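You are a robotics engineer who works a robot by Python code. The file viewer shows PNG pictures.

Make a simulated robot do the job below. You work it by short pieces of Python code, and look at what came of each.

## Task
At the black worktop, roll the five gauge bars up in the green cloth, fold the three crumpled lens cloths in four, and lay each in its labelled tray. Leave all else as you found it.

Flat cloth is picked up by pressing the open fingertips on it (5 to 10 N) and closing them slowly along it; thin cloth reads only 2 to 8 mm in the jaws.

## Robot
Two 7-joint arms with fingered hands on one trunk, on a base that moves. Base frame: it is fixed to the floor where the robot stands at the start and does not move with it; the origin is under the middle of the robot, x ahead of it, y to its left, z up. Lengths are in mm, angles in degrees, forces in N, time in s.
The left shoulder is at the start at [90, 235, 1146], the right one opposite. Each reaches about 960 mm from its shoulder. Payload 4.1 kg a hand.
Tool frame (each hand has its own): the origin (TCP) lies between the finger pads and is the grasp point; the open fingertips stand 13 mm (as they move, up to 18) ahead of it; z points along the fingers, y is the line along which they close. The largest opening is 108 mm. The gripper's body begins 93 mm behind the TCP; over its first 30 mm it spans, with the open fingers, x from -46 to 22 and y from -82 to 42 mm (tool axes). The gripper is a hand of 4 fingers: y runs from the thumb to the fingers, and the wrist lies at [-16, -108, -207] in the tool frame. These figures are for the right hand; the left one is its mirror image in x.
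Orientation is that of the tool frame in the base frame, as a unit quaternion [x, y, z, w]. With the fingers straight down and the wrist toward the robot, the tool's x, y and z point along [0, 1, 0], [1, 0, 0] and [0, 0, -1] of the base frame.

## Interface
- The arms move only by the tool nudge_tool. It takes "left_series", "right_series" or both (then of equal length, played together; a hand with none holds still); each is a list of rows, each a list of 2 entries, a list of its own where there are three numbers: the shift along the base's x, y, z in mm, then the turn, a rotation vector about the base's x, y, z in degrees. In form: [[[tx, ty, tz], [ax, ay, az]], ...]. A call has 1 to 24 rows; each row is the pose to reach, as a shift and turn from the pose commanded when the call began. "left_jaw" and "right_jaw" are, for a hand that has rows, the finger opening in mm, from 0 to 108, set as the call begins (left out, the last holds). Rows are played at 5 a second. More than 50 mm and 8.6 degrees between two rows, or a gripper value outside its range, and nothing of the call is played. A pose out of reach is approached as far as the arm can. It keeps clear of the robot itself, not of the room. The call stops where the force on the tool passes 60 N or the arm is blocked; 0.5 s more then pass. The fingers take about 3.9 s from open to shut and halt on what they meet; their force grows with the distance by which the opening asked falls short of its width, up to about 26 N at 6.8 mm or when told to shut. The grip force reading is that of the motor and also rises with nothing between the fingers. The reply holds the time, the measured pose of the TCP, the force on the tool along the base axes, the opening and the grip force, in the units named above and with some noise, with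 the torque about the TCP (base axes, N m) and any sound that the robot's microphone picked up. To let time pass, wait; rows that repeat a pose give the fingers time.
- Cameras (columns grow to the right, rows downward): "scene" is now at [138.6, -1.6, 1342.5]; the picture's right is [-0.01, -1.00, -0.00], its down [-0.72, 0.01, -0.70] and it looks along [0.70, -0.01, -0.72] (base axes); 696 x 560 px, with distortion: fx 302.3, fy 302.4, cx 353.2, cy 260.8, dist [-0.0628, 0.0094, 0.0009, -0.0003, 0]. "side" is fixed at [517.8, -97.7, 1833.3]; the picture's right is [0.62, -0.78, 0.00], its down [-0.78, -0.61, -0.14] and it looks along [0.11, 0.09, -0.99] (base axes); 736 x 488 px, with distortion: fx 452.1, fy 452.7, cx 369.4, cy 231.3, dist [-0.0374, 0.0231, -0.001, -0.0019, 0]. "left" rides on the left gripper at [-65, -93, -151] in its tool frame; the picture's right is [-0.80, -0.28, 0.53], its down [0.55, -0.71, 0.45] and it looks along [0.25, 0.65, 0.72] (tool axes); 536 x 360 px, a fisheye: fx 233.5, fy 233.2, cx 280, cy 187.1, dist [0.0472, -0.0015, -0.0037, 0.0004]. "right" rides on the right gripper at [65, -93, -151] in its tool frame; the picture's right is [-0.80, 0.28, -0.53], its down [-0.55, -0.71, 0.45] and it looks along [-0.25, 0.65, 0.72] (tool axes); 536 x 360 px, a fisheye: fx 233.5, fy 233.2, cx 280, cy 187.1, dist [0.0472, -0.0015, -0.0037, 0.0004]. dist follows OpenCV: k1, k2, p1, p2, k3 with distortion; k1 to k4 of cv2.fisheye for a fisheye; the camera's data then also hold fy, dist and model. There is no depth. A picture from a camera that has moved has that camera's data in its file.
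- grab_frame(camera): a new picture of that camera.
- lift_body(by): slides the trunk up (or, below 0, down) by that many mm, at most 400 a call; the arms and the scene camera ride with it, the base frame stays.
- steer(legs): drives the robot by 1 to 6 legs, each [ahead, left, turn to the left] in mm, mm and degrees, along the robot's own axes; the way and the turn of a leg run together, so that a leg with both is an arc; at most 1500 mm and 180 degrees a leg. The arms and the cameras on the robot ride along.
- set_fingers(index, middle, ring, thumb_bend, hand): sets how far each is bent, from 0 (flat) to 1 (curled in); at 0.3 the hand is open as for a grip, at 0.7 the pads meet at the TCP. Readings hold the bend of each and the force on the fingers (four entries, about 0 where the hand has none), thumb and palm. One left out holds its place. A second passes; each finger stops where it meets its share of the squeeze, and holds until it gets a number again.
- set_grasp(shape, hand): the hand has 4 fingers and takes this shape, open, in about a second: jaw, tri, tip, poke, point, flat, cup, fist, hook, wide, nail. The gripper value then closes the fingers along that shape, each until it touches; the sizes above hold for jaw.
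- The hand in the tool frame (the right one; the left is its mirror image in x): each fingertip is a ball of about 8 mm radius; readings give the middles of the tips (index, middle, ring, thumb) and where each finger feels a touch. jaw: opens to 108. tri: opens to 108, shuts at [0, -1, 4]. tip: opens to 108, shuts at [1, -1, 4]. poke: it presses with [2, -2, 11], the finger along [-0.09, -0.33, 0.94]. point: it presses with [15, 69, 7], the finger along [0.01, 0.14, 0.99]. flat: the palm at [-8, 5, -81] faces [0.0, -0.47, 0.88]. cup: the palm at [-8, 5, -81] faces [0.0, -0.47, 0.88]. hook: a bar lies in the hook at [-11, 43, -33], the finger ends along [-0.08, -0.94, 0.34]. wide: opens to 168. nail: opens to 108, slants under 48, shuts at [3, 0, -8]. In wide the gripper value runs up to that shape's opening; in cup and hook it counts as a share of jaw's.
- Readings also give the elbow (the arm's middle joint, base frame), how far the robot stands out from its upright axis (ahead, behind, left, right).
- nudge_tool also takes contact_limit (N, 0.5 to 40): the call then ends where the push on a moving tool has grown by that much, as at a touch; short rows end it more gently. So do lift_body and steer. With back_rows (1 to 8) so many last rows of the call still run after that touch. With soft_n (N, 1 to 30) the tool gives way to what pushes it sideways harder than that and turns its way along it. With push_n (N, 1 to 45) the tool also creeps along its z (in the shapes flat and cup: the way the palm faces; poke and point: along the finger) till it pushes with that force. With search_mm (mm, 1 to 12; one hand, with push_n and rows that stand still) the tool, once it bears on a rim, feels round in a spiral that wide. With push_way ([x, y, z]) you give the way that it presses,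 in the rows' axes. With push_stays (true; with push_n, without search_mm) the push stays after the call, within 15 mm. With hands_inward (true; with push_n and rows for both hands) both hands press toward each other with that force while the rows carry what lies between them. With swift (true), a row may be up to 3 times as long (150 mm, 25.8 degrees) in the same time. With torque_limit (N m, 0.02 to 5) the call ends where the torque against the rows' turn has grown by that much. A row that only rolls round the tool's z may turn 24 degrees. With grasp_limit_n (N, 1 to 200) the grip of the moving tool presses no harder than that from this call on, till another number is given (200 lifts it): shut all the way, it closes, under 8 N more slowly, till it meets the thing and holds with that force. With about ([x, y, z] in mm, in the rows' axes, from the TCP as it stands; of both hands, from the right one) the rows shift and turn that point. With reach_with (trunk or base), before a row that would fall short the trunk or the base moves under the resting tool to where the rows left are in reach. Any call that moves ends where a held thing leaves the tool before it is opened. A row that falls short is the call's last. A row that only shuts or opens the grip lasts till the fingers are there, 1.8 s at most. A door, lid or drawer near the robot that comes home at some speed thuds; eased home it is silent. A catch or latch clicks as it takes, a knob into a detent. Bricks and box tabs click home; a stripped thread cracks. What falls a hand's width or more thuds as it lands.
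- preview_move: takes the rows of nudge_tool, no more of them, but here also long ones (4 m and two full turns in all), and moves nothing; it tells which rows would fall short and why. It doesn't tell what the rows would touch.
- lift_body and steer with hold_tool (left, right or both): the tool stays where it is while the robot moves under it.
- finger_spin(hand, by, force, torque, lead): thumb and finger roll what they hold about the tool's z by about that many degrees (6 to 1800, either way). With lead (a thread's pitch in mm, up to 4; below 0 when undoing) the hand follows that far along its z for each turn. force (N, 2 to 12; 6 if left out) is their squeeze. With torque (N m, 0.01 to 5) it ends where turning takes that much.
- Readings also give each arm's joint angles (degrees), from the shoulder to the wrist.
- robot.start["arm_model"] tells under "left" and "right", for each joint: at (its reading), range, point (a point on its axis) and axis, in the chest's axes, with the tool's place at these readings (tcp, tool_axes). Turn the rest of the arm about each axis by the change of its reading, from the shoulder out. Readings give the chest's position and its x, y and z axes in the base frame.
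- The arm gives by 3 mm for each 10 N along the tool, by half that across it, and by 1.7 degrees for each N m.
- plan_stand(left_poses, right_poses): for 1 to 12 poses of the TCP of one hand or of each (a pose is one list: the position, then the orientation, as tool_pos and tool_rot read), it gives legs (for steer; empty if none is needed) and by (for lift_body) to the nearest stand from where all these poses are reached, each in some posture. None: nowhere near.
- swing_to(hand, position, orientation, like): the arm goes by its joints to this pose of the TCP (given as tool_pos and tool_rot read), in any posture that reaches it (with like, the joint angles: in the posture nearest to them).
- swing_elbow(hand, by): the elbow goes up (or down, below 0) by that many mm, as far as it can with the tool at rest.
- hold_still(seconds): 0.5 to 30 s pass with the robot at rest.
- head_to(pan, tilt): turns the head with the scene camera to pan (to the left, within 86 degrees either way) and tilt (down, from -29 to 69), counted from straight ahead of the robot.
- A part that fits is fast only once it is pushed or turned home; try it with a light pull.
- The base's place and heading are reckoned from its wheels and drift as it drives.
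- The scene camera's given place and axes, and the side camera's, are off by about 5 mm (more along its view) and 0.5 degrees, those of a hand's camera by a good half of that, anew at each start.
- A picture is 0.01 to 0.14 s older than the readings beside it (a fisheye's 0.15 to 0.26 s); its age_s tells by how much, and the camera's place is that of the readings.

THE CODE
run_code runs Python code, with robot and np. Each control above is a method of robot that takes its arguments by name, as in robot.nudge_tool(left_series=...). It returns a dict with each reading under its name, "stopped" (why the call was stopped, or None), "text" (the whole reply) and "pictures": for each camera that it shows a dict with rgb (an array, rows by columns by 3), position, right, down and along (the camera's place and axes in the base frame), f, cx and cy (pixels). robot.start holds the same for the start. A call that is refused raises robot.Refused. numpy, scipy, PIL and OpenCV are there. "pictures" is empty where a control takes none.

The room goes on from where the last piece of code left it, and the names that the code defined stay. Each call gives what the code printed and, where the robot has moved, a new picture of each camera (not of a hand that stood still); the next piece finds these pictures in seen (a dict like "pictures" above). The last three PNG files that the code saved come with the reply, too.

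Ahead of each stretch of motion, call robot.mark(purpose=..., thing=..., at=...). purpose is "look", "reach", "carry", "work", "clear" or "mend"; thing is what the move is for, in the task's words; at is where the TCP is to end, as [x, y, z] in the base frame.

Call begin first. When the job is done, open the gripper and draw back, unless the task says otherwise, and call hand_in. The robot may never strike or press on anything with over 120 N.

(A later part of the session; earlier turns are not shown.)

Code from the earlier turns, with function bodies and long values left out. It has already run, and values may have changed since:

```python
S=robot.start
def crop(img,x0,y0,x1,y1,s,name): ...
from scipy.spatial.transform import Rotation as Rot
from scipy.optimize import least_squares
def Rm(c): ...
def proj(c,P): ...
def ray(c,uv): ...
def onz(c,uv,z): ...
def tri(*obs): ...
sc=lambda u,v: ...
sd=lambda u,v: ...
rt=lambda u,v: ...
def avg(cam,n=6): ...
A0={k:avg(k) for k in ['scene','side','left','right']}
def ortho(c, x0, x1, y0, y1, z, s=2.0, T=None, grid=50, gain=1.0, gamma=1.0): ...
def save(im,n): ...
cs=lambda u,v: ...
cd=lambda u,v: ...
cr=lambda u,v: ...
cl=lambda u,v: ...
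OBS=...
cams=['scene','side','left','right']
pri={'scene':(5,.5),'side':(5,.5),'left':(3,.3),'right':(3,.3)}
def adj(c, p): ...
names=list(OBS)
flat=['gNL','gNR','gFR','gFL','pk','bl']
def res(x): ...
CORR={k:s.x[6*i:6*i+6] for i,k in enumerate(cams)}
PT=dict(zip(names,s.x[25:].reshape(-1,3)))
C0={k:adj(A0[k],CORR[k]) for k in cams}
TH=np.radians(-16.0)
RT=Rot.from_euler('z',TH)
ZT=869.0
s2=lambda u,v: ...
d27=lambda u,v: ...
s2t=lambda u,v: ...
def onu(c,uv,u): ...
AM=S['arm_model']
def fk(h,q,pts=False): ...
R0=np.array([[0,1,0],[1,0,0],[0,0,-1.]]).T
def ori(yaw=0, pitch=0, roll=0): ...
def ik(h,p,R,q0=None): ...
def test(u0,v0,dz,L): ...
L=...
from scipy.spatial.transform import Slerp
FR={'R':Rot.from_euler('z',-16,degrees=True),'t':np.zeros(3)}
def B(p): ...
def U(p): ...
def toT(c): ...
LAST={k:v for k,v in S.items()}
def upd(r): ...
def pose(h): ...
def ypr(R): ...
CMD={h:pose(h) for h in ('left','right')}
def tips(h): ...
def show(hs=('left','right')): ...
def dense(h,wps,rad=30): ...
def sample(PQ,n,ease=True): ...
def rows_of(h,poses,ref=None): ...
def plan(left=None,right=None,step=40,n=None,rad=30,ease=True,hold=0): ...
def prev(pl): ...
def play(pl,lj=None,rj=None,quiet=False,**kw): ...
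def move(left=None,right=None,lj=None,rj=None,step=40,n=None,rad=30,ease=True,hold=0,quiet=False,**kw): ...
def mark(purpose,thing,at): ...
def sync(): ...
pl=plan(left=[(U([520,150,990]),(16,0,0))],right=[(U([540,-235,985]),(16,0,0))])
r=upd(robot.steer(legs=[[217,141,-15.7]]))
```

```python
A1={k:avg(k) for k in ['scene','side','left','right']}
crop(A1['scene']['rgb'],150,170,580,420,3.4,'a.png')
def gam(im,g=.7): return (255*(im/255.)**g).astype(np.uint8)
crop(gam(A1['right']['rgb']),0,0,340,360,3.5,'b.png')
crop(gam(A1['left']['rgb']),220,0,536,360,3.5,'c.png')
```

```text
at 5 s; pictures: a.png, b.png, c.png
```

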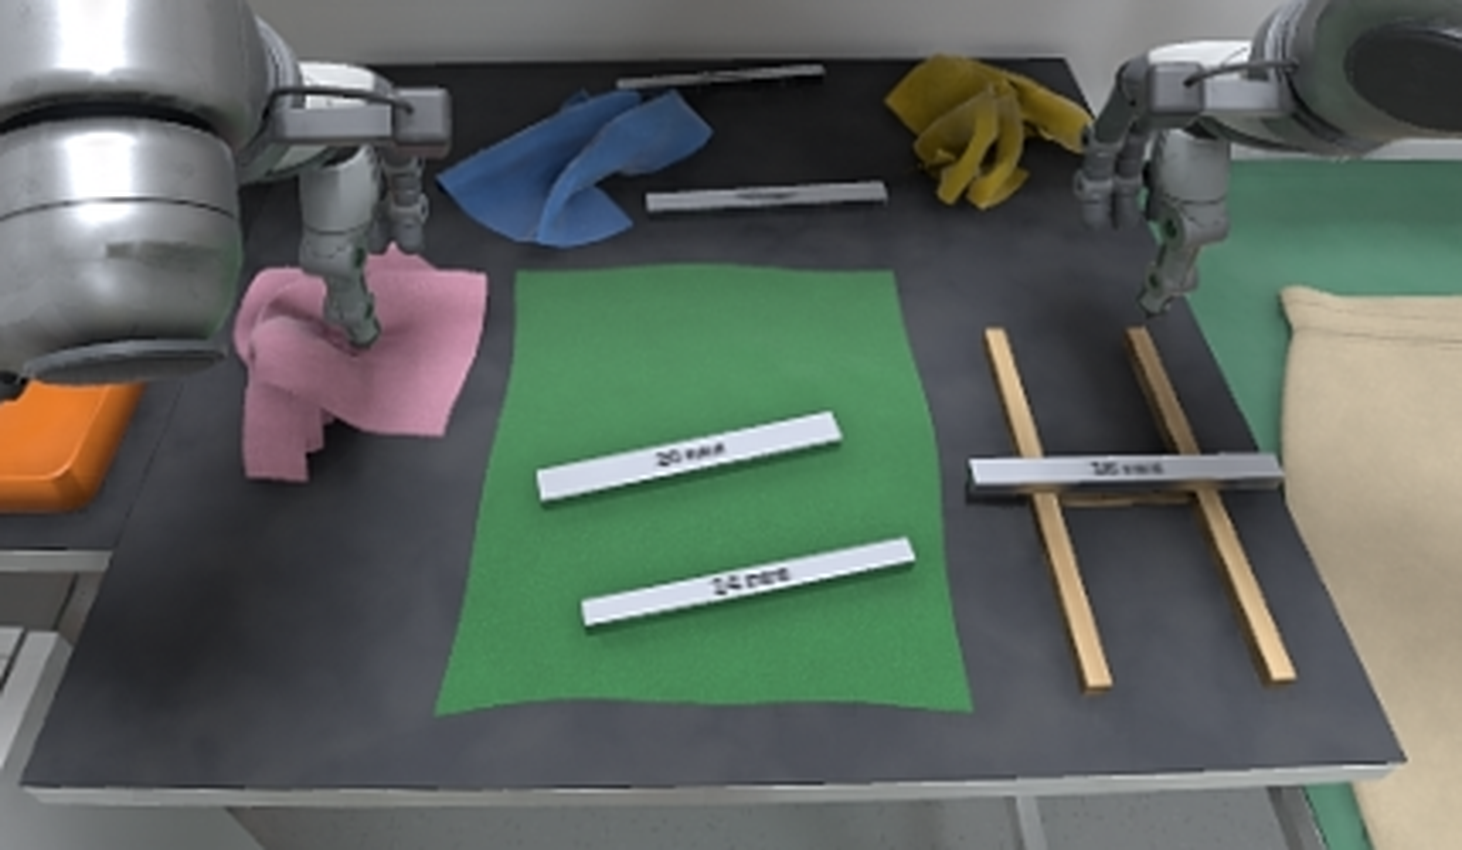

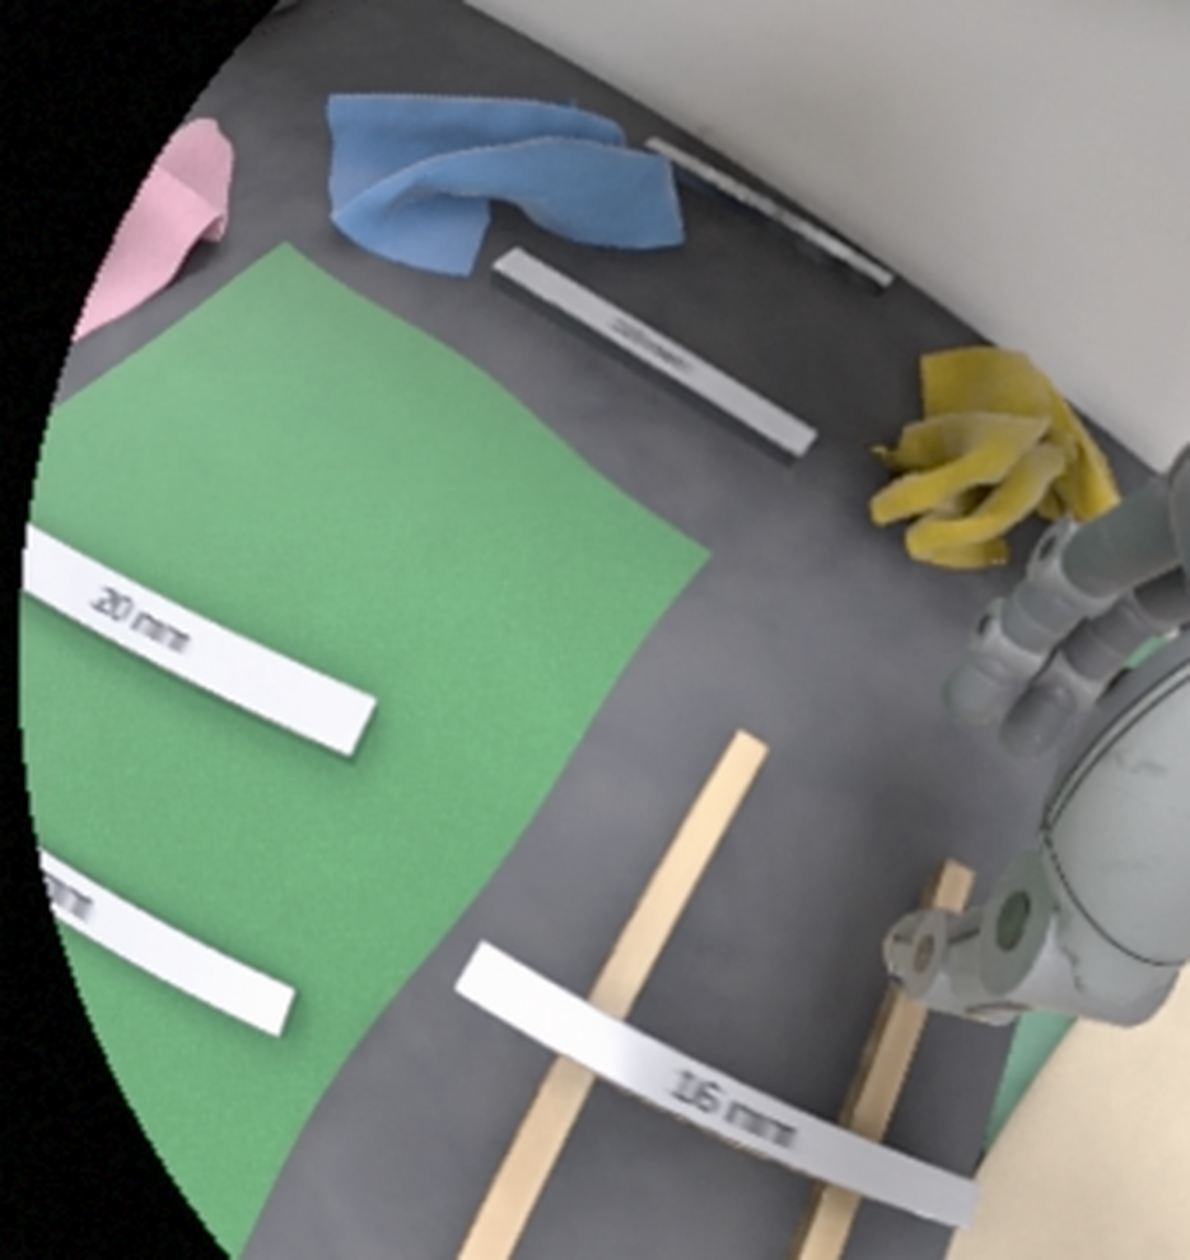

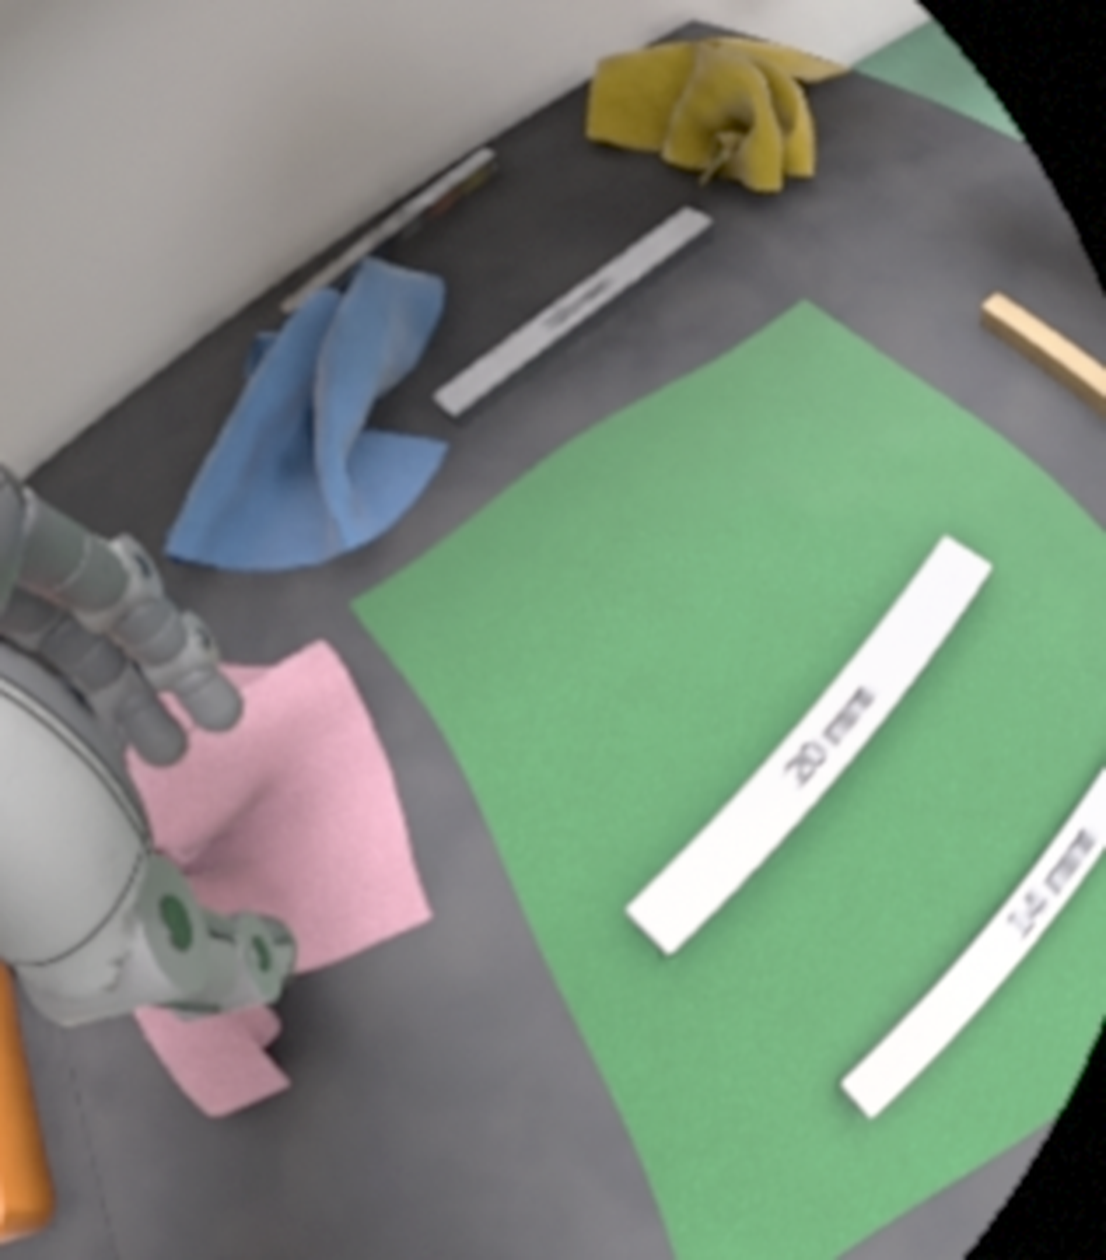

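```python
es=lambda u,v:('scene1',(150+(u+.5)/3.4-.5,170+(v+.5)/3.4-.5))
er=lambda u,v:('right1',((u+.5)/3.5-.5,(v+.5)/3.5-.5))
el=lambda u,v:('left1',(220+(u+.5)/3.5-.5,(v+.5)/3.5-.5))
O2={'gNL':[es(436,716)],'gNR':[es(974,712)],'gFR':[es(893,270),er(713,553),el(805,298)],'gFL':[es(516,270),er(288,240),el(349,603)],
'tNR':[es(1408,760)],'tFR':[es(1064,58),el(694,20)],'tIn':[es(111,551)],'tNL':[es(20,784),cs(449,484)],'pk':[es(444,436),el(433,916)],'bl':[es(634,225),er(470,276),el(449,444)],
'20LF':[es(537,471),el(626,910)],'20LN':[es(541,502),el(668,955)],'20RF':[es(833,411),er(378,701),el(946,534)],'20RN':[es(842,439),er(352,756),el(993,566)],
'14LF':[es(582,601),el(840,1084)],'14LN':[es(586,626),el(871,1119)],'14RF':[es(908,537),er(297,991)],'14RN':[es(915,560),er(279,1037)],
'18LF':[es(646,194),er(517,248),el(433,398)],'18LN':[es(647,211),er(493,265),el(455,416)],'18RF':[es(884,182),er(818,435),el(691,206)],'18RN':[es(888,199),er(800,457),el(713,219)],
'16LF':[es(970,459),er(482,940)],'16LN':[es(974,485),er(455,987)],'16RF':[es(1275,454),er(981,1184)],'16RN':[es(1286,479),er(968,1228)],
'12R':[es(823,69),er(890,281),el(491,152)],'12L':[es(617,84),er(649,142),el(285,307)],
'railLF':[es(994,328),er(756,738),el(990,298)],'railRF':[es(1135,328),er(962,865)]}
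OB={k:list(OBS.get(k,[]))+O2.get(k,[]) for k in set(OBS)|set(O2)}
names=sorted(OB); flat0=['tNR','tFR','tIn','tNL']
def odo(c,o):  # reckoned -> start frame
    Rz=Rot.from_euler('z',o[2],degrees=True); c=dict(c); c0=np.array([238,108,0])
    c['position']=Rz.apply(np.array(c['position'])-c0)+c0+[o[0],o[1],0]
    for k in ('right','down','along'): c[k]=Rz.apply(np.array(c[k],float))
    return c
def mk(x):
    C={k:adj(A0[k],x[6*i:6*i+6]) for i,k in enumerate(cams)}
    for i,k in enumerate(cams):
        if k!='side': C[k+'1']=odo(adj(A1[k],x[6*i:6*i+6]),x[25:28])
    return C
x0=np.r_[np.concatenate([CORR[k] for k in cams]),869,0,0,0]; C=mk(x0)
X0=np.array([tri(*[(C[k],uv) for k,uv in OB[n]])[0] for n in names])
def res(x):
    C=mk(x); X=x[28:].reshape(-1,3); r=[]
    for n,P in zip(names,X):
        for k,uv in OB[n]: r+=list((proj(C[k],P)-uv)/.5)
        if n in flat: r.append((P[2]-x[24]-1.0)/.7)
        if n in flat0: r.append((P[2]-x[24])/.7)
    for i,k in enumerate(cams): r+=list(x[6*i:6*i+3]/pri[k][0])+list(x[6*i+3:6*i+6]/pri[k][1])
    return np.r_[r,x[25:28]/[10,10,1]]
s=least_squares(res,np.r_[x0,X0.ravel()],loss='soft_l1',max_nfev=30)
CORR={k:s.x[6*i:6*i+6] for i,k in enumerate(cams)}
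np.set_printoptions(precision=2); print(CORR,s.x[24:28],np.sqrt(np.mean(s.fun**2))); np.set_printoptions(precision=1)
C=mk(s.x); SIDE=toT(C['side']); T0={k:toT(C[k]) for k in cams}
PT={n:U(p) for n,p in zip(names,s.x[28:].reshape(-1,3))}
for n in names: print(n,PT[n])
o=s.x[25:28]; Rz=Rot.from_euler('z',o[2],degrees=True); c0=np.array([238,108,0.])
FR['t']=Rz.inv().apply(-c0-[o[0],o[1],0])+c0; FR['R']=Rz.inv()*Rot.from_euler('z',-16,degrees=True)
sync(); show()
def cam(k,n=4):
    c=avg(k,n)
    if k=='side': d=dict(SIDE); d['rgb']=c['rgb']; return d
    return toT(adj(c,CORR[k]))
```

```text
{'scene': array([-2.78, -7.12,  8.24,  0.35,  0.06,  0.45]), 'side': array([-0.3 ,  0.49,  1.53, -0.03,  0.2 ,  0.05]), 'left': array([-0.34,  0.04, -4.94,  0.12, -0.16,  0.12]), 'right': array([-0.39,  1.36,  0.99, -0.14,  0.03,  0.03])} [871.73  -4.09  -1.58   0.04] 0.5114473011876645
12L [1053.   220.9  883.1]
12R [1071.7   53.4  883. ]
14LF [596.4 222.7 883. ]
14LN [583.  219.7 882.9]
14RF [629.6  56.2 883.3]
14RN [616.3  53.9 882.5]
16LF [670.   18.  894.8]
16LN [655.1  18.2 893.3]
16RF [ 670.6 -152.1  892.7]
16RN [ 655.6 -154.   889.6]
18LF [912.1 196.1 883.2]
18LN [895.3 194.3 881.8]
18RF [922.4  25.8 883.9]
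18RN [906.7  25.1 881.6]
20LF [674.6 251.5 883.9]
20LN [656.2 247.7 882.1]
20RF [713.2  86.5 883.7]
20RN [694.5  82.3 882.7]
bl [891.4 203.9 872.7]
gFL [846.3 281.8 872.9]
gFR [841.5  30.1 872.7]
gNL [544.2 288.4 872.6]
gNR [541.3  37.6 873. ]
pk [708.8 309.4 872.8]
railLF [777.  -21.8 883. ]
railRF [ 777.9 -111.8  881. ]
tFR [1105.4 -159.5  871.4]
tIn [633.8 477.  871.8]
tNL [511.5 474.7 871.6]
tNR [ 510.5 -160.1  871.8]
left p [716.  320.  989.4] ypr [ 0.2  0.2 -0. ] F [-2.3  2.2  1.1] w 48.3 g 0.0 ff [0.0, 0.2, 0.0, 0.0, 0.0, 0.0] q [  54   47  -40  144   49 -115   82] elb [ 569.  626. 1020.]
right p [735.2 -64.4 985.6] ypr [0.3 0.1 0.1] F [0.2 1.1 0. ] w 49.1 g 0.0 ff [0.0, 0.1, 0.0, 0.0, 0.0, 0.1] q [  53   67  -28  124 -118   94 -124] elb [ 507. -376. 1096.]
at 5 s; pictures: none, as the robot has not moved
```

```python
ZT=872.0
print(U(LAST['chest position']))
def test(u0,v0,dz,L,qs):
    ch=np.array([u0+4,v0,1133+dz])
    for h,p,o in L:
        out=[]
        for q0 in qs[h]:
            q,e=ik(h,np.array(p)-ch,ori(*o),q0); P=fk(h,q,True)[2]+ch
            out.append('err %3.0f %s elb %s'%(e,q.round().astype(int),P[3].round().astype(int)))
        print(h[0],p,o,' || '.join(out))
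qs={'left':[LAST['left_joint angles'],LAST['right_joint angles']],'right':[LAST['right_joint angles']]}
L=[('right',(1062,137,884),(6,0,0)),('right',(606,138,884),(11,0,0)),('right',(560,70,884),(0,0,0)),('left',(560,250,884),(0,0,0)),('left',(560,250,884),(-25,0,0)),('left',(685,167,884),(13,0,0)),('left',(660,210,890),(0,-20,0)),('left',(660,210,890),(0,50,0)),('left',(820,210,890),(0,50,0)),('left',(580,280,1080),(-20,0,0)),('right',(580,80,1080),(20,0,0))]
for st in [(194,168,100),(194,168,180),(120,168,100)]:
    print(st); test(*st,L,qs)
```

```text
[ 198.9  167.6 1133.3]
(194, 168, 100)
r (1062, 137, 884) (6, 0, 0) err   0 [  74    9  -30   16 -144   48 -167] elb [ 654  -19 1155]
r (606, 138, 884) (11, 0, 0) err   0 [  44   33  -57  134 -156  104 -109] elb [ 551 -222 1016]
r (560, 70, 884) (0, 0, 0) err   0 [ 110   14 -127  141 -141   77  -15] elb [ 647   16 1360]
l (560, 250, 884) (0, 0, 0) err   0 [  -3    3  -51  141  -29 -109   34] elb [265 404 849] || err   0 [  81   34  -99  141 -143   98  -52] elb [ 656  498 1219]
l (560, 250, 884) (-25, 0, 0) err  12 [ -13  -20  -34  141  -22 -102  -17] elb [217 259 882] || err  12 [  44   47  -60  141 -147   88 -115] elb [ 531  637 1064]
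l (685, 167, 884) (13, 0, 0) err   0 [  55   26  -81  126   22 -112  112] elb [ 597  495 1043] || err   0 [  55   25  -60  116 -155  111  -89] elb [ 603  490 1050]
l (660, 210, 890) (0, -20, 0) err   0 [  40   32  -88  132  -17 -107   94] elb [525 554 985] || err   0 [  80   29  -99  132 -161  106  -57] elb [ 660  470 1201]
l (660, 210, 890) (0, 50, 0) err   0 [  49   27  -51  110   72 -112   80] elb [ 580  515 1027] || err   0 [  52   28  -48   87 -111  107 -122] elb [ 595  516 1051]
l (820, 210, 890) (0, 50, 0) err   0 [  62   16  -47   68   66 -107   53] elb [ 630  426 1082] || err   0 [  65   17  -41   44 -121  103 -150] elb [ 641  423 1107]
l (580, 280, 1080) (-20, 0, 0) err  96 [  61   43  -37  141   80 -112   75] elb [ 602  593 1146] || err  17 [  59   46  -30  141 -112  111 -114] elb [ 591  615 1153]
r (580, 80, 1080) (20, 0, 0) err  12 [  65   45  -36  141 -114  110 -108] elb [ 610 -256 1175]
(194, 168, 180)
r (1062, 137, 884) (6, 0, 0) err  14 [  70    4  -14    9 -161   37 -169] elb [ 643   -5 1206]
r (606, 138, 884) (11, 0, 0) err   0 [  50   36  -76  127 -161   91  -95] elb [ 572 -226 1126]
r (560, 70, 884) (0, 0, 0) err   0 [  59   40  -93  136 -161   98  -69] elb [ 595 -237 1179]
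l (560, 250, 884) (0, 0, 0) err   0 [  26   36  -86  137   -9 -103   92] elb [ 442  597 1028] || err   0 [  57   37  -90  135 -161  100  -71] elb [ 594  562 1163]
l (560, 250, 884) (-25, 0, 0) err   0 [ 23  44 -81 139  -6 -82  68] elb [ 416  641 1046] || err   3 [  38   47  -68  136 -161   80 -115] elb [ 497  645 1113]
l (685, 167, 884) (13, 0, 0) err   0 [  41   22  -79  115    7 -105  103] elb [ 536  492 1048] || err   0 [  50   25  -68  110 -161  102  -86] elb [ 585  494 1104]
l (660, 210, 890) (0, -20, 0) err   0 [ 35  32 -91 121 -23 -96  99] elb [ 493  562 1041] || err   0 [  85   17 -118  122 -161   99  -39] elb [ 666  390 1281]
l (660, 210, 890) (0, 50, 0) err   0 [  42   24  -54  102   62 -107   73] elb [ 550  503 1066] || err   0 [  47   26  -50   81 -118  101 -127] elb [ 574  509 1096]
l (820, 210, 890) (0, 50, 0) err   0 [ 59  13 -52  58  63 -98  48] elb [ 619  407 1138] || err   0 [  62   12  -40   34 -127   95 -155] elb [ 630  399 1160]
l (580, 280, 1080) (-20, 0, 0) err  94 [  41   35  -41  141   52 -112   62] elb [ 541  579 1098] || err  23 [  52   50  -41  141 -124   99 -116] elb [ 558  643 1203]
r (580, 80, 1080) (20, 0, 0) err  19 [  63   50  -53  141 -124   96 -106] elb [ 592 -283 1251]
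(120, 168, 100)
r (1062, 137, 884) (6, 0, 0) err  51 [  76    6  -12    8 -161   36 -169] elb [ 582   -7 1169]
r (606, 138, 884) (11, 0, 0) err   0 [  47   35  -54  123 -152   94 -115] elb [ 490 -229 1038]
r (560, 70, 884) (0, 0, 0) err   0 [  40   41  -51  135 -155  103 -106] elb [ 451 -276 1029]
l (560, 250, 884) (0, 0, 0) err   0 [  37   37  -74  140    8 -107   89] elb [433 589 990] || err   0 [  42   39  -53  134 -156  105 -105] elb [ 462  595 1026]
l (560, 250, 884) (-25, 0, 0) err   0 [ 23  36 -57 141  12 -93  52] elb [362 597 944] || err   0 [  40   47  -50  132 -146   83 -127] elb [ 440  641 1047]
l (685, 167, 884) (13, 0, 0) err   0 [  51   23  -70  113   19 -106   97] elb [ 510  484 1020] || err   0 [  56   25  -57  105 -155  103  -97] elb [ 536  490 1062]
l (660, 210, 890) (0, -20, 0) err   0 [ 43  33 -80 124 -11 -96  91] elb [ 464  559 1001] || err   0 [  80   35  -96  123 -161   93  -65] elb [ 579  504 1212]
l (660, 210, 890) (0, 50, 0) err   0 [  53   22  -48   93   69 -112   68] elb [ 526  480 1041] || err   0 [  58   25  -48   70 -112  105 -133] elb [ 545  487 1078]
l (820, 210, 890) (0, 50, 0) err   4 [ 81   5 -72  21  90 -90  30] elb [ 576  310 1175] || err  12 [  77    6   -2    9 -161   93 -169] elb [ 583  343 1178]
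l (580, 280, 1080) (-20, 0, 0) err  46 [  53   41  -34  141   61 -112   65] elb [ 509  593 1096] || err   0 [  60   53  -35  134 -117   98 -122] elb [ 500  645 1175]
r (580, 80, 1080) (20, 0, 0) err   0 [  63   49  -37  133 -119  101 -119] elb [ 519 -283 1174]
at 5 s; pictures: none, as the robot has not moved
```

```python
mark('reach','20 mm gauge bar',(684.6,167,886))
r=upd(robot.lift_body(by=100,hold_tool='right')); print(r['stopped']); sync(); show()
pl=plan(right=[((690,150,945),(13,0,0)),((684.6,167,925),(13,0,0)),((684.6,167,902),(13,0,0))],rad=20)
prev(pl); play(pl,rj=42)
c=cam('right'); save(ortho(c,620,760,60,280,883,5,grid=20),'a.png'); print(tips('right'))
```

```text
None
left p [ 716.   319.4 1089.7] ypr [ 0.2  0.2 -0. ] F [ 0.3 -0.2 -0.6] w 48.3 g 0.0 ff [0.1, 0.0, 0.0, 0.0, 0.0, 0.0] q [  54   47  -40  144   50 -115   82] elb [ 570.  626. 1120.]
right p [735.1 -64.6 985.2] ypr [0.3 0.1 0.1] F [-0.8  0.9 -0.8] w 49.1 g 0.0 ff [0.0, 0.0, 0.1, 0.1, 0.0, 0.0] q [  42   64  -33  125 -130   86 -123] elb [ 485. -380. 1143.]
preview: every row is in reach
right fingertips at the last pose, as now bent (base frame): [[741.0, -19.0, 899.0], [740.0, -38.0, 899.0], [739.0, -55.0, 903.0], [674.0, -28.0, 900.0]]
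right joints allow a turn about the tool's z of: [90.0, -50.0]
right p [683.5 168.2 902.4] ypr [12.8  0.   0.2] F [-0.2  2.   0.1] w 42.3 g 0.1 ff [0.0, 0.0, 0.1, 0.0, 0.1, 0.0] q [  53   33  -57  122 -149   95 -111] elb [ 595. -203. 1064.]
[[709.8 183.5 897.8]
 [714.7 164.8 898.7]
 [719.  148.8 902.2]
 [656.1 160.1 899.7]]
at 9 s; pictures: scene, right, left, side, a.png
```

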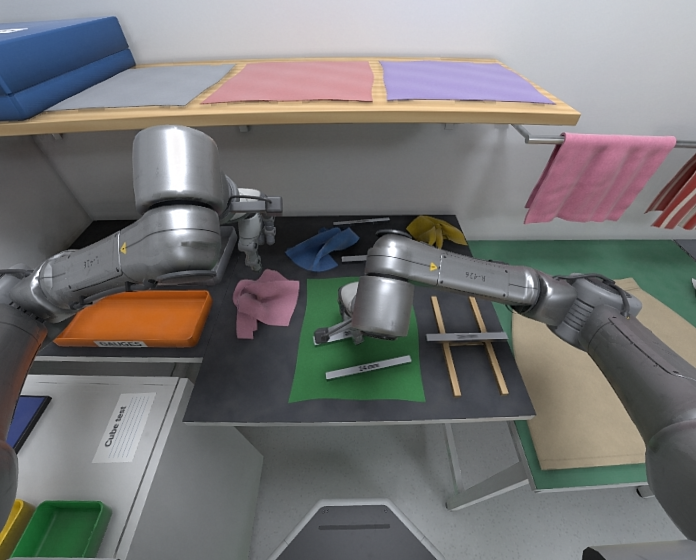

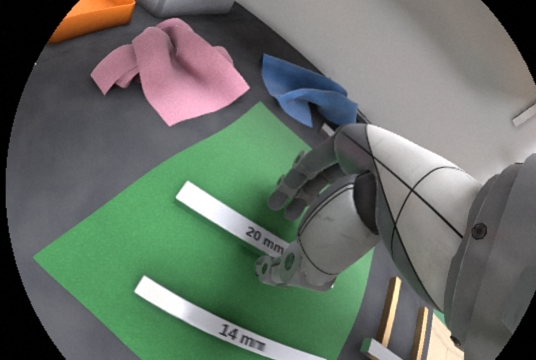

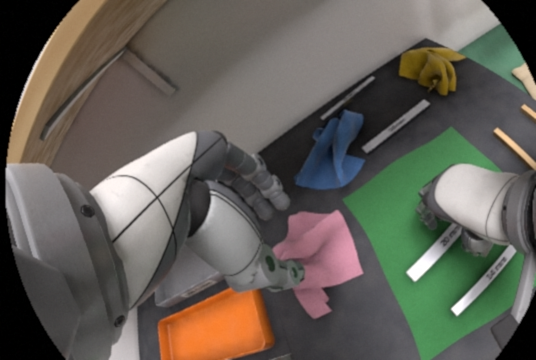

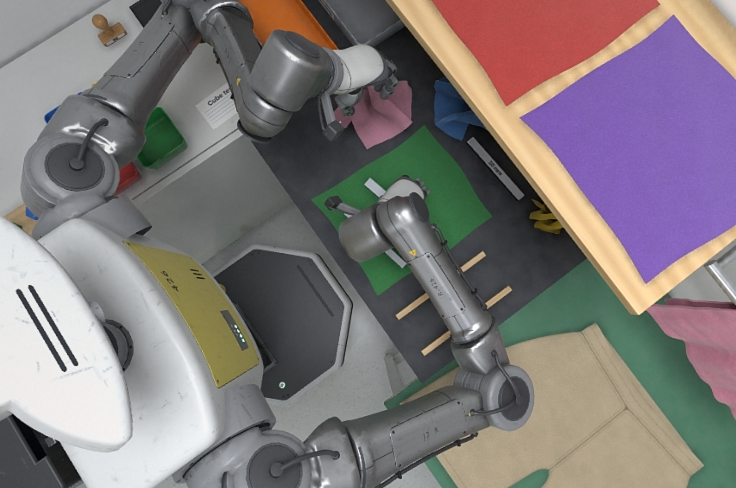

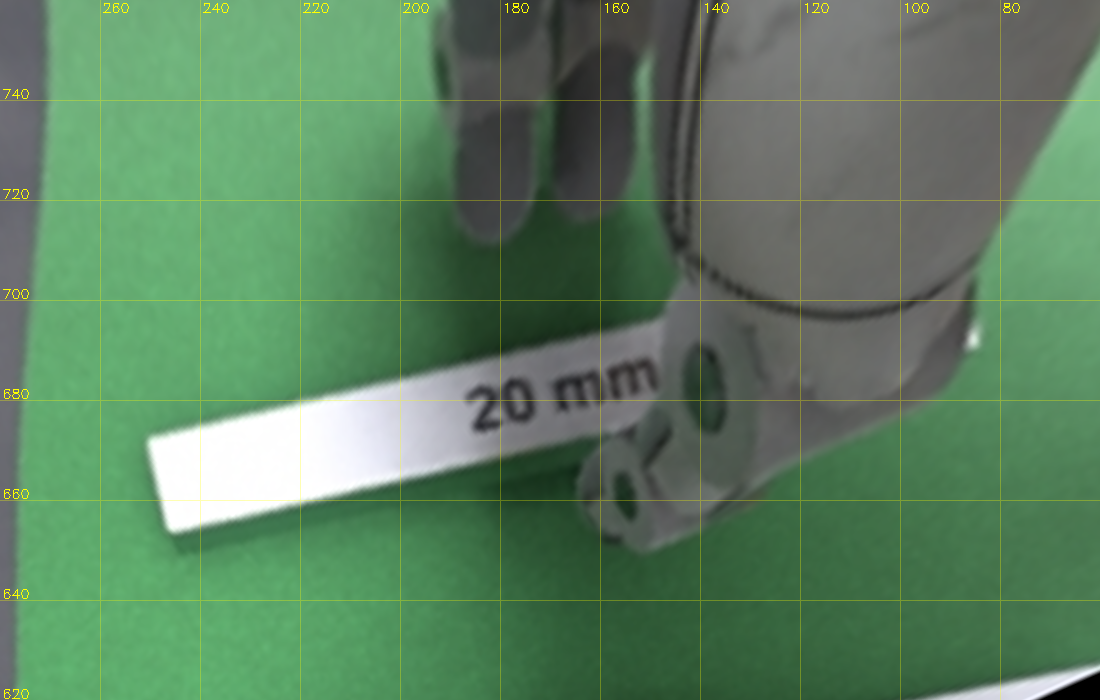

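```python
r=move(right=[((684,167,878),(13,0,0))],n=8,ease=False,contact_limit=5)
print(tips('right')); print(r['text'])
```

```text
STOPPED: stopped in row 8 (right hand): the force on the tool changed by as much as was asked; the commanded pose now lies on the row's line, as far along as the tool got
right joints allow a turn about the tool's z of: [90.0, -50.0]|stopped in row 8 (right hand): the force on the tool changed by as much as was asked; the commanded pose now lies on the row's line, as far along as the tool got
right p [683.7 167.5 883.9] ypr [12.8 -0.1  0.2] F [-1.3  0.6  1.2] w 42.4 g 0.0 ff [0.0, 0.0, 0.0, 0.1, 0.0, 0.1] q [  52   33  -59  121 -151   93 -111] elb [ 589. -207. 1057.]
[[710.1 181.7 879.4]
 [715.  164.  880.2]
 [719.2 148.  883.7]
 [654.9 159.9 880.7]]
t: 11.2
left_tool_pos: [780.5, 112.0, 1089.8]
left_tool_rot: [0.798, 0.603, -0.001, -0.001]
left_contact_force: [1.4, 1.9, 1.4]
left_torque: [-0.22, 0.27, -0.19]
left_grip_width: 48.3
left_gripper_force: 0.0
left_shape: jaw
left_bend: [0.52, 0.51, 0.51, 0.53]
left_finger forces: [0.0, 0.0, 0.0, 0.0, 0.0, 0.0]
left_fingertips: [[-7.6, 32.6, 3.8], [9.7, 33.7, 4.0], [27.1, 33.1, -0.3], [2.3, -32.5, 3.1]]
left_joint angles: [54.0, 47.2, -39.6, 144.3, 49.3, -115.4, 81.6]
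left_elbow: [725.0, 446.0, 1120.0]
right_tool_pos: [707.4, -26.2, 883.9]
right_tool_rot: [0.727, 0.687, 0.002, -0.001]
right_contact_force: [-1.1, 0.9, 1.2]
right_torque: [-0.17, -0.17, -0.19]
right_grip_width: 42.4
right_gripper_force: 0.0
right_shape: jaw
right_bend: [0.54, 0.55, 0.54, 0.54]
right_finger forces: [0.0, 0.0, 0.0, 0.1, 0.0, 0.1]
right_fingertips: [[8.0, 28.9, 4.6], [-10.3, 29.7, 3.7], [-26.8, 30.3, 0.1], [-1.0, -29.8, 3.2]]
right_joint angles: [52.1, 33.1, -58.7, 121.0, -150.9, 93.0, -110.7]
right_elbow: [513.0, -360.0, 1057.0]
right joints allow a turn about the tool's z of: [90.0, -50.0]
trunk travel left (down, up): [-740.0, 200.0]
robot x, y, heading: [237.9, 108.2, -15.7]
stands out: [590.0, 290.0, 540.0, 450.0]
chest position: [241.6, 108.8, 1233.2]
chest axes: [[0.9623, -0.2719, -0.0039], [0.2719, 0.9623, -0.0005], [0.0039, -0.0006, 1.0]]
head pan, tilt: [-0.8, 45.5]
stopped in row 8 (right hand): the force on the tool changed by as much as was asked; the commanded pose now lies on the row's line, as far along as the tool got
at 11 s; pictures: scene, right, side
```

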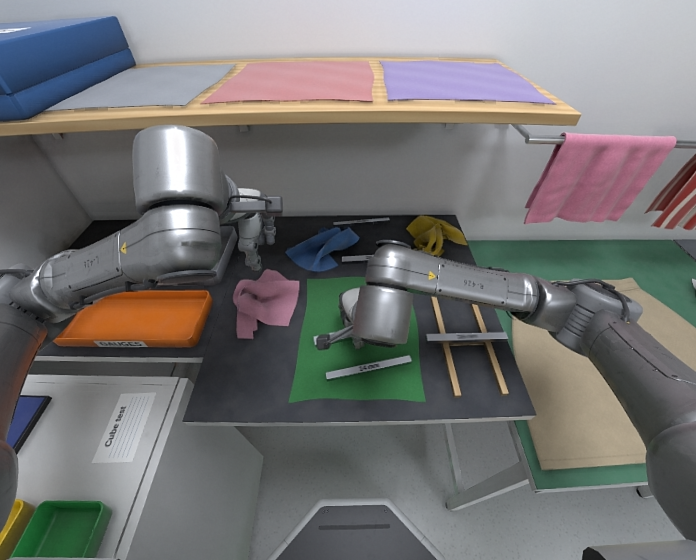

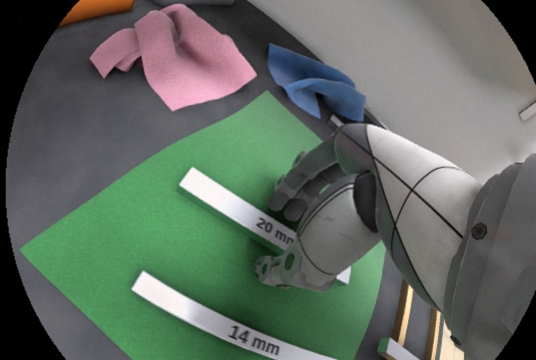

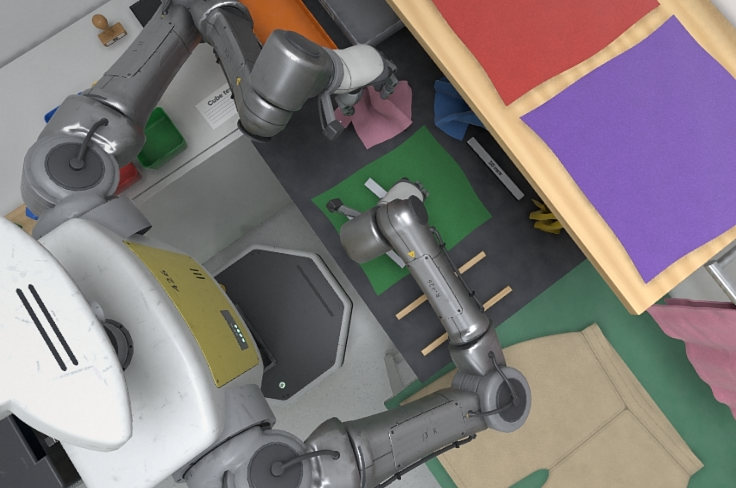

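```python
ZT=870.0
r=move(right=[((683.5,167,884.8),(13,0,0))],n=1,rj=8,hold=4)
print(LAST['right_fingertips'])
mark('carry','20 mm gauge bar',(668,160,885))
r=move(right=[((681,166,900),(13,0,0))],n=3,hold=2)
print(r['text'][r['text'].find('right_tool_pos'):][:700])
```

```text
right joints allow a turn about the tool's z of: [90.0, -50.0]
right p [683.5 167.  884.3] ypr [13.3  0.1 -0.2] F [-0.5  1.6 -0.8] w 14.3 g 26.1 ff [13.3, 6.8, 3.2, 0.1, 23.4, 0.1] q [  52   33  -59  121 -151   93 -111] elb [ 591. -206. 1058.]
[[9.5, 13.9, 3.4], [-8.3, 14.0, 4.0], [-27.4, 14.5, 0.3], [-0.3, -16.1, 3.2]]
right joints allow a turn about the tool's z of: [90.0, -50.0]
right p [680.4 165.9 899.7] ypr [13.3  0.1 -0.2] F [ 0.9  0.8 -2.8] w 13.6 g 21.4 ff [12.7, 5.4, 3.1, 0.0, 21.3, 0.0] q [  54   33  -58  122 -149   95 -111] elb [ 595. -205. 1067.]
right_tool_pos: [703.8, -26.8, 899.7]
right_tool_rot: [0.724, 0.69, -0.002, 0.001]
right_contact_force: [1.1, 0.5, -2.8]
right_mean force: [1.03, 0.35, -2.87]
right_torque: [-0.12, -0.05, -0.25]
right_grip_width: 13.6
right_gripper_force: 21.4
right_shape: jaw
right_bend: [0.65, 0.65, 0.66, 0.63]
right_finger forces: [12.7, 5.4, 3.1, 0.0, 21.3, 0.0]
right_fingertips: [[10.2, 14.4, 3.9], [-9.8, 14.1, 3.3], [-27.4, 14.5, 0.3], [-0.3, -16.1, 3.2]]
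right_touch: [[10.3, 9.0, 3.7], [-9.9, 9.1, 3.7], [-27.2, 8.5, 2.4], [-0.4, -11.6, 2.4]]
right_joint angles: [53.7, 33.3, -58.0, 122.3, -148.9, 94.9, -110.7]
right_elbow: [519.0, -360.0, 1067.0]
right joints allow a turn about the tool's z of: [90.0,
at 14 s; pictures: scene, right, side
```

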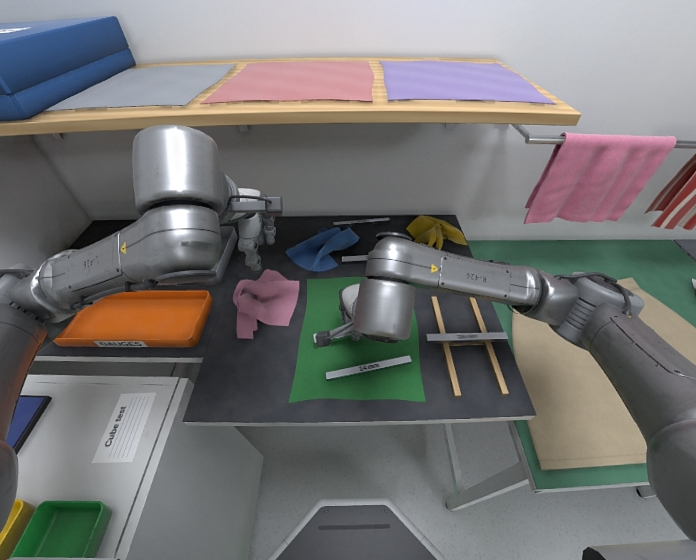

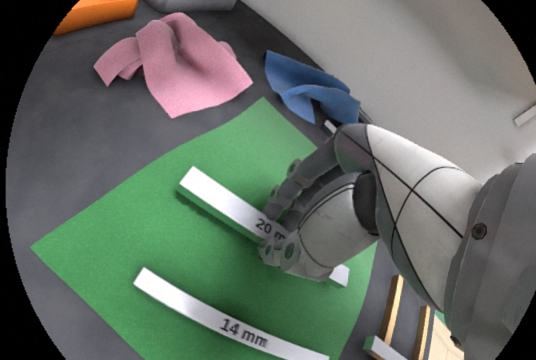

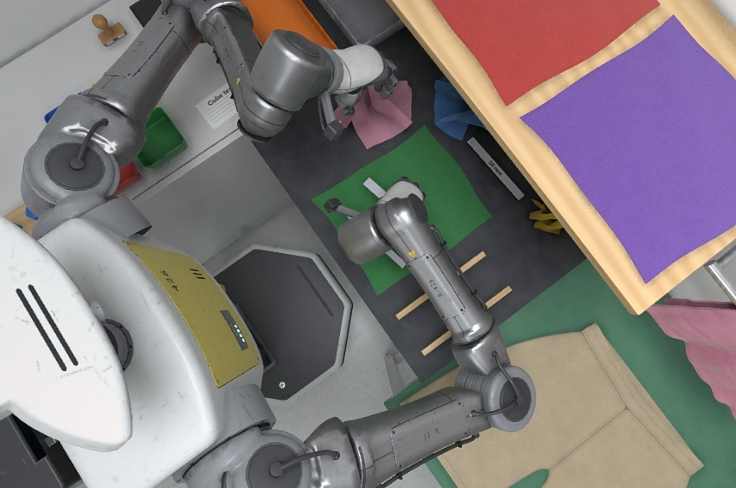

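```python
move(right=[((670,160,897),(0,0,0)),((669.3,160,884.5),(0,0,0))],n=7,rad=8)
mark('clear','20 mm gauge bar',(672,160,915))
move(right=[((669.3,160,884.5),(0,0,0))],n=1,rj=34,quiet=True)
mark('reach','18 mm gauge bar',(909,110,883))
pl=plan(right=[((669.3,160,925),(0,0,0)),((900,112,930),(3.7,0,0)),((909,110.3,900),(3.7,0,0))],rad=20)
play(pl,rj=36)
c=cam('right'); save(ortho(c,840,980,0,260,880,5,grid=20,gamma=.7),'a.png')
c=cam('scene'); save(ortho(c,520,880,0,320,880,3,grid=20),'b.png')
```

```text
right joints allow a turn about the tool's z of: [320.0, -70.0]
right p [669.  160.  884.6] ypr [ 0.2  0.2 -0.4] F [-0.6  1.4  0. ] w 13.7 g 21.3 ff [12.8, 5.5, 2.8, 0.0, 21.1, 0.1] q [  60   32  -67  122 -149  101  -91] elb [ 617. -184. 1093.]
right joints allow a turn about the tool's z of: [110.0, -30.0]
right p [909.3 110.3 899.4] ypr [ 4.   0.  -0.4] F [-0.5  0.6 -0.4] w 36.3 g 0.1 ff [0.0, 0.0, 0.0, 0.1, 0.1, 0.1] q [  70   37  -68   81 -133   66 -120] elb [ 638. -198. 1168.]
at 20 s; pictures: scene, right, side, a.png, b.png
```

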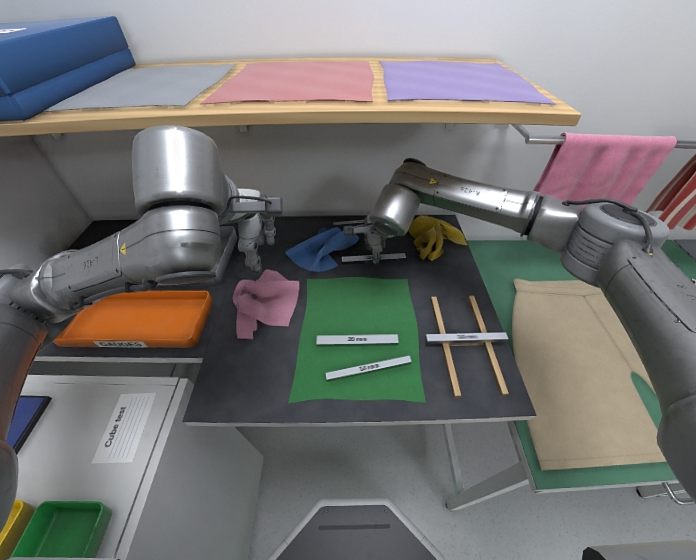

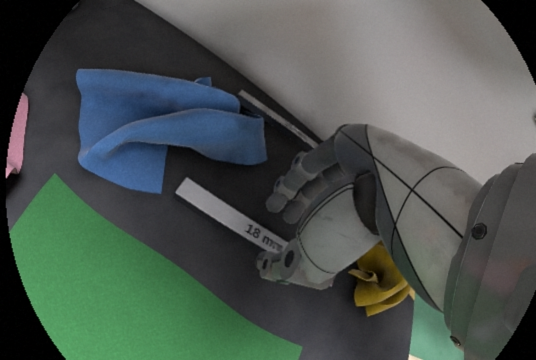

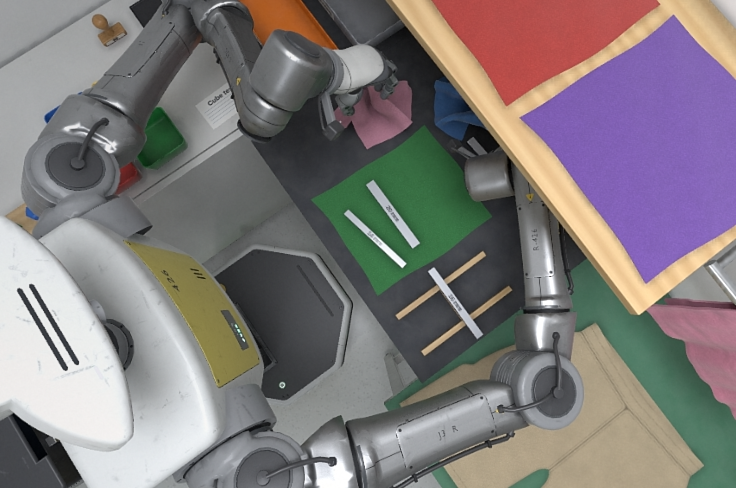

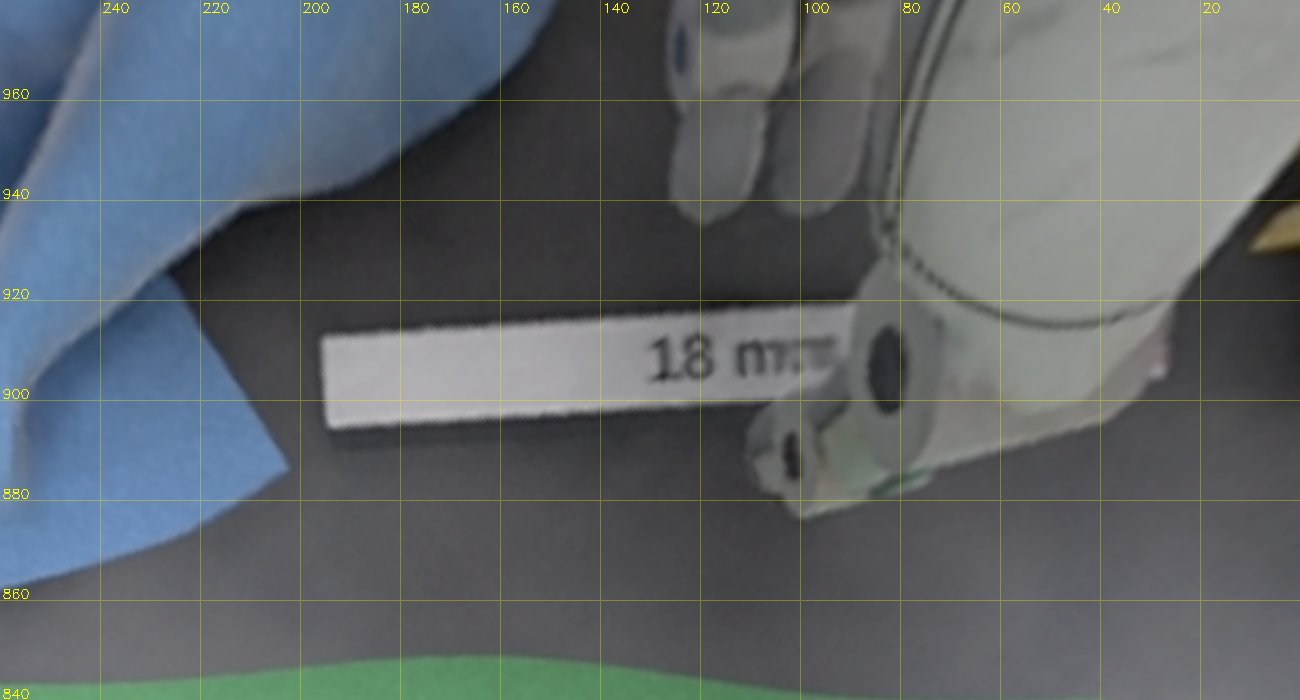

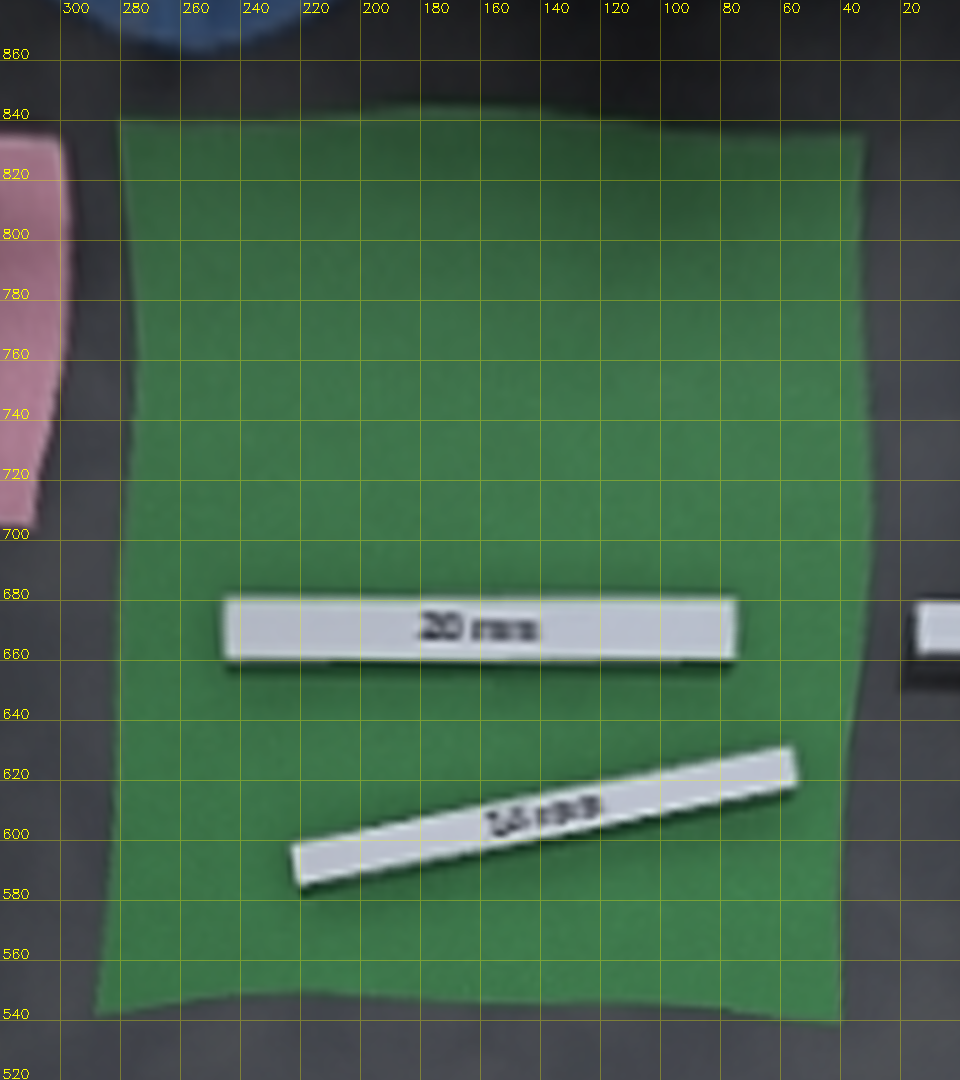

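```python
move(right=[((909.8,110.5,883.3),(3.7,0,0))],n=3,quiet=True)
move(right=[((909.8,110.5,883.3),(3.7,0,0))],n=1,rj=4)
print(LAST.get('right_touch'))
pl=plan(right=[((905,112,925),(3.7,0,0)),((650,160,925),(0,-22,0)),((643,160,902),(0,-24,0))],rad=20)
r=prev(pl)
qs={'right':[LAST['right_joint angles']]}
test(194,168,100,[('right',(643,160,890),(0,-24,0)),('right',(700,160,890),(0,24,0))],qs)
```

```text
right joints allow a turn about the tool's z of: [110.0, -30.0]
right p [908.2 109.7 883.7] ypr [ 3.9  0.2 -0.4] F [-2.7  1.3  2.9] w 10.1 g 25.5 ff [14.0, 7.4, 2.7, 0.0, 26.9, 0.0] q [  69   37  -68   81 -134   65 -120] elb [ 636. -197. 1160.]
[[8.7, 8.2, 3.9], [-9.4, 6.9, 5.0], [-26.7, 6.4, 1.3], [-0.3, -11.0, 3.9]]
preview: every row is in reach
right fingertips at the last pose, as now bent (base frame): [[681.0, -17.0, 903.0], [675.0, -35.0, 903.0], [668.0, -52.0, 907.0], [653.0, -19.0, 892.0]]
r (643, 160, 890) (0, -24, 0) err   0 [  85   18 -104  129 -159  112  -48] elb [ 667  -55 1209]
r (700, 160, 890) (0, 24, 0) err   0 [  68   34  -70   99 -117   86 -104] elb [ 637 -184 1151]
at 23 s; pictures: scene, right, side
```

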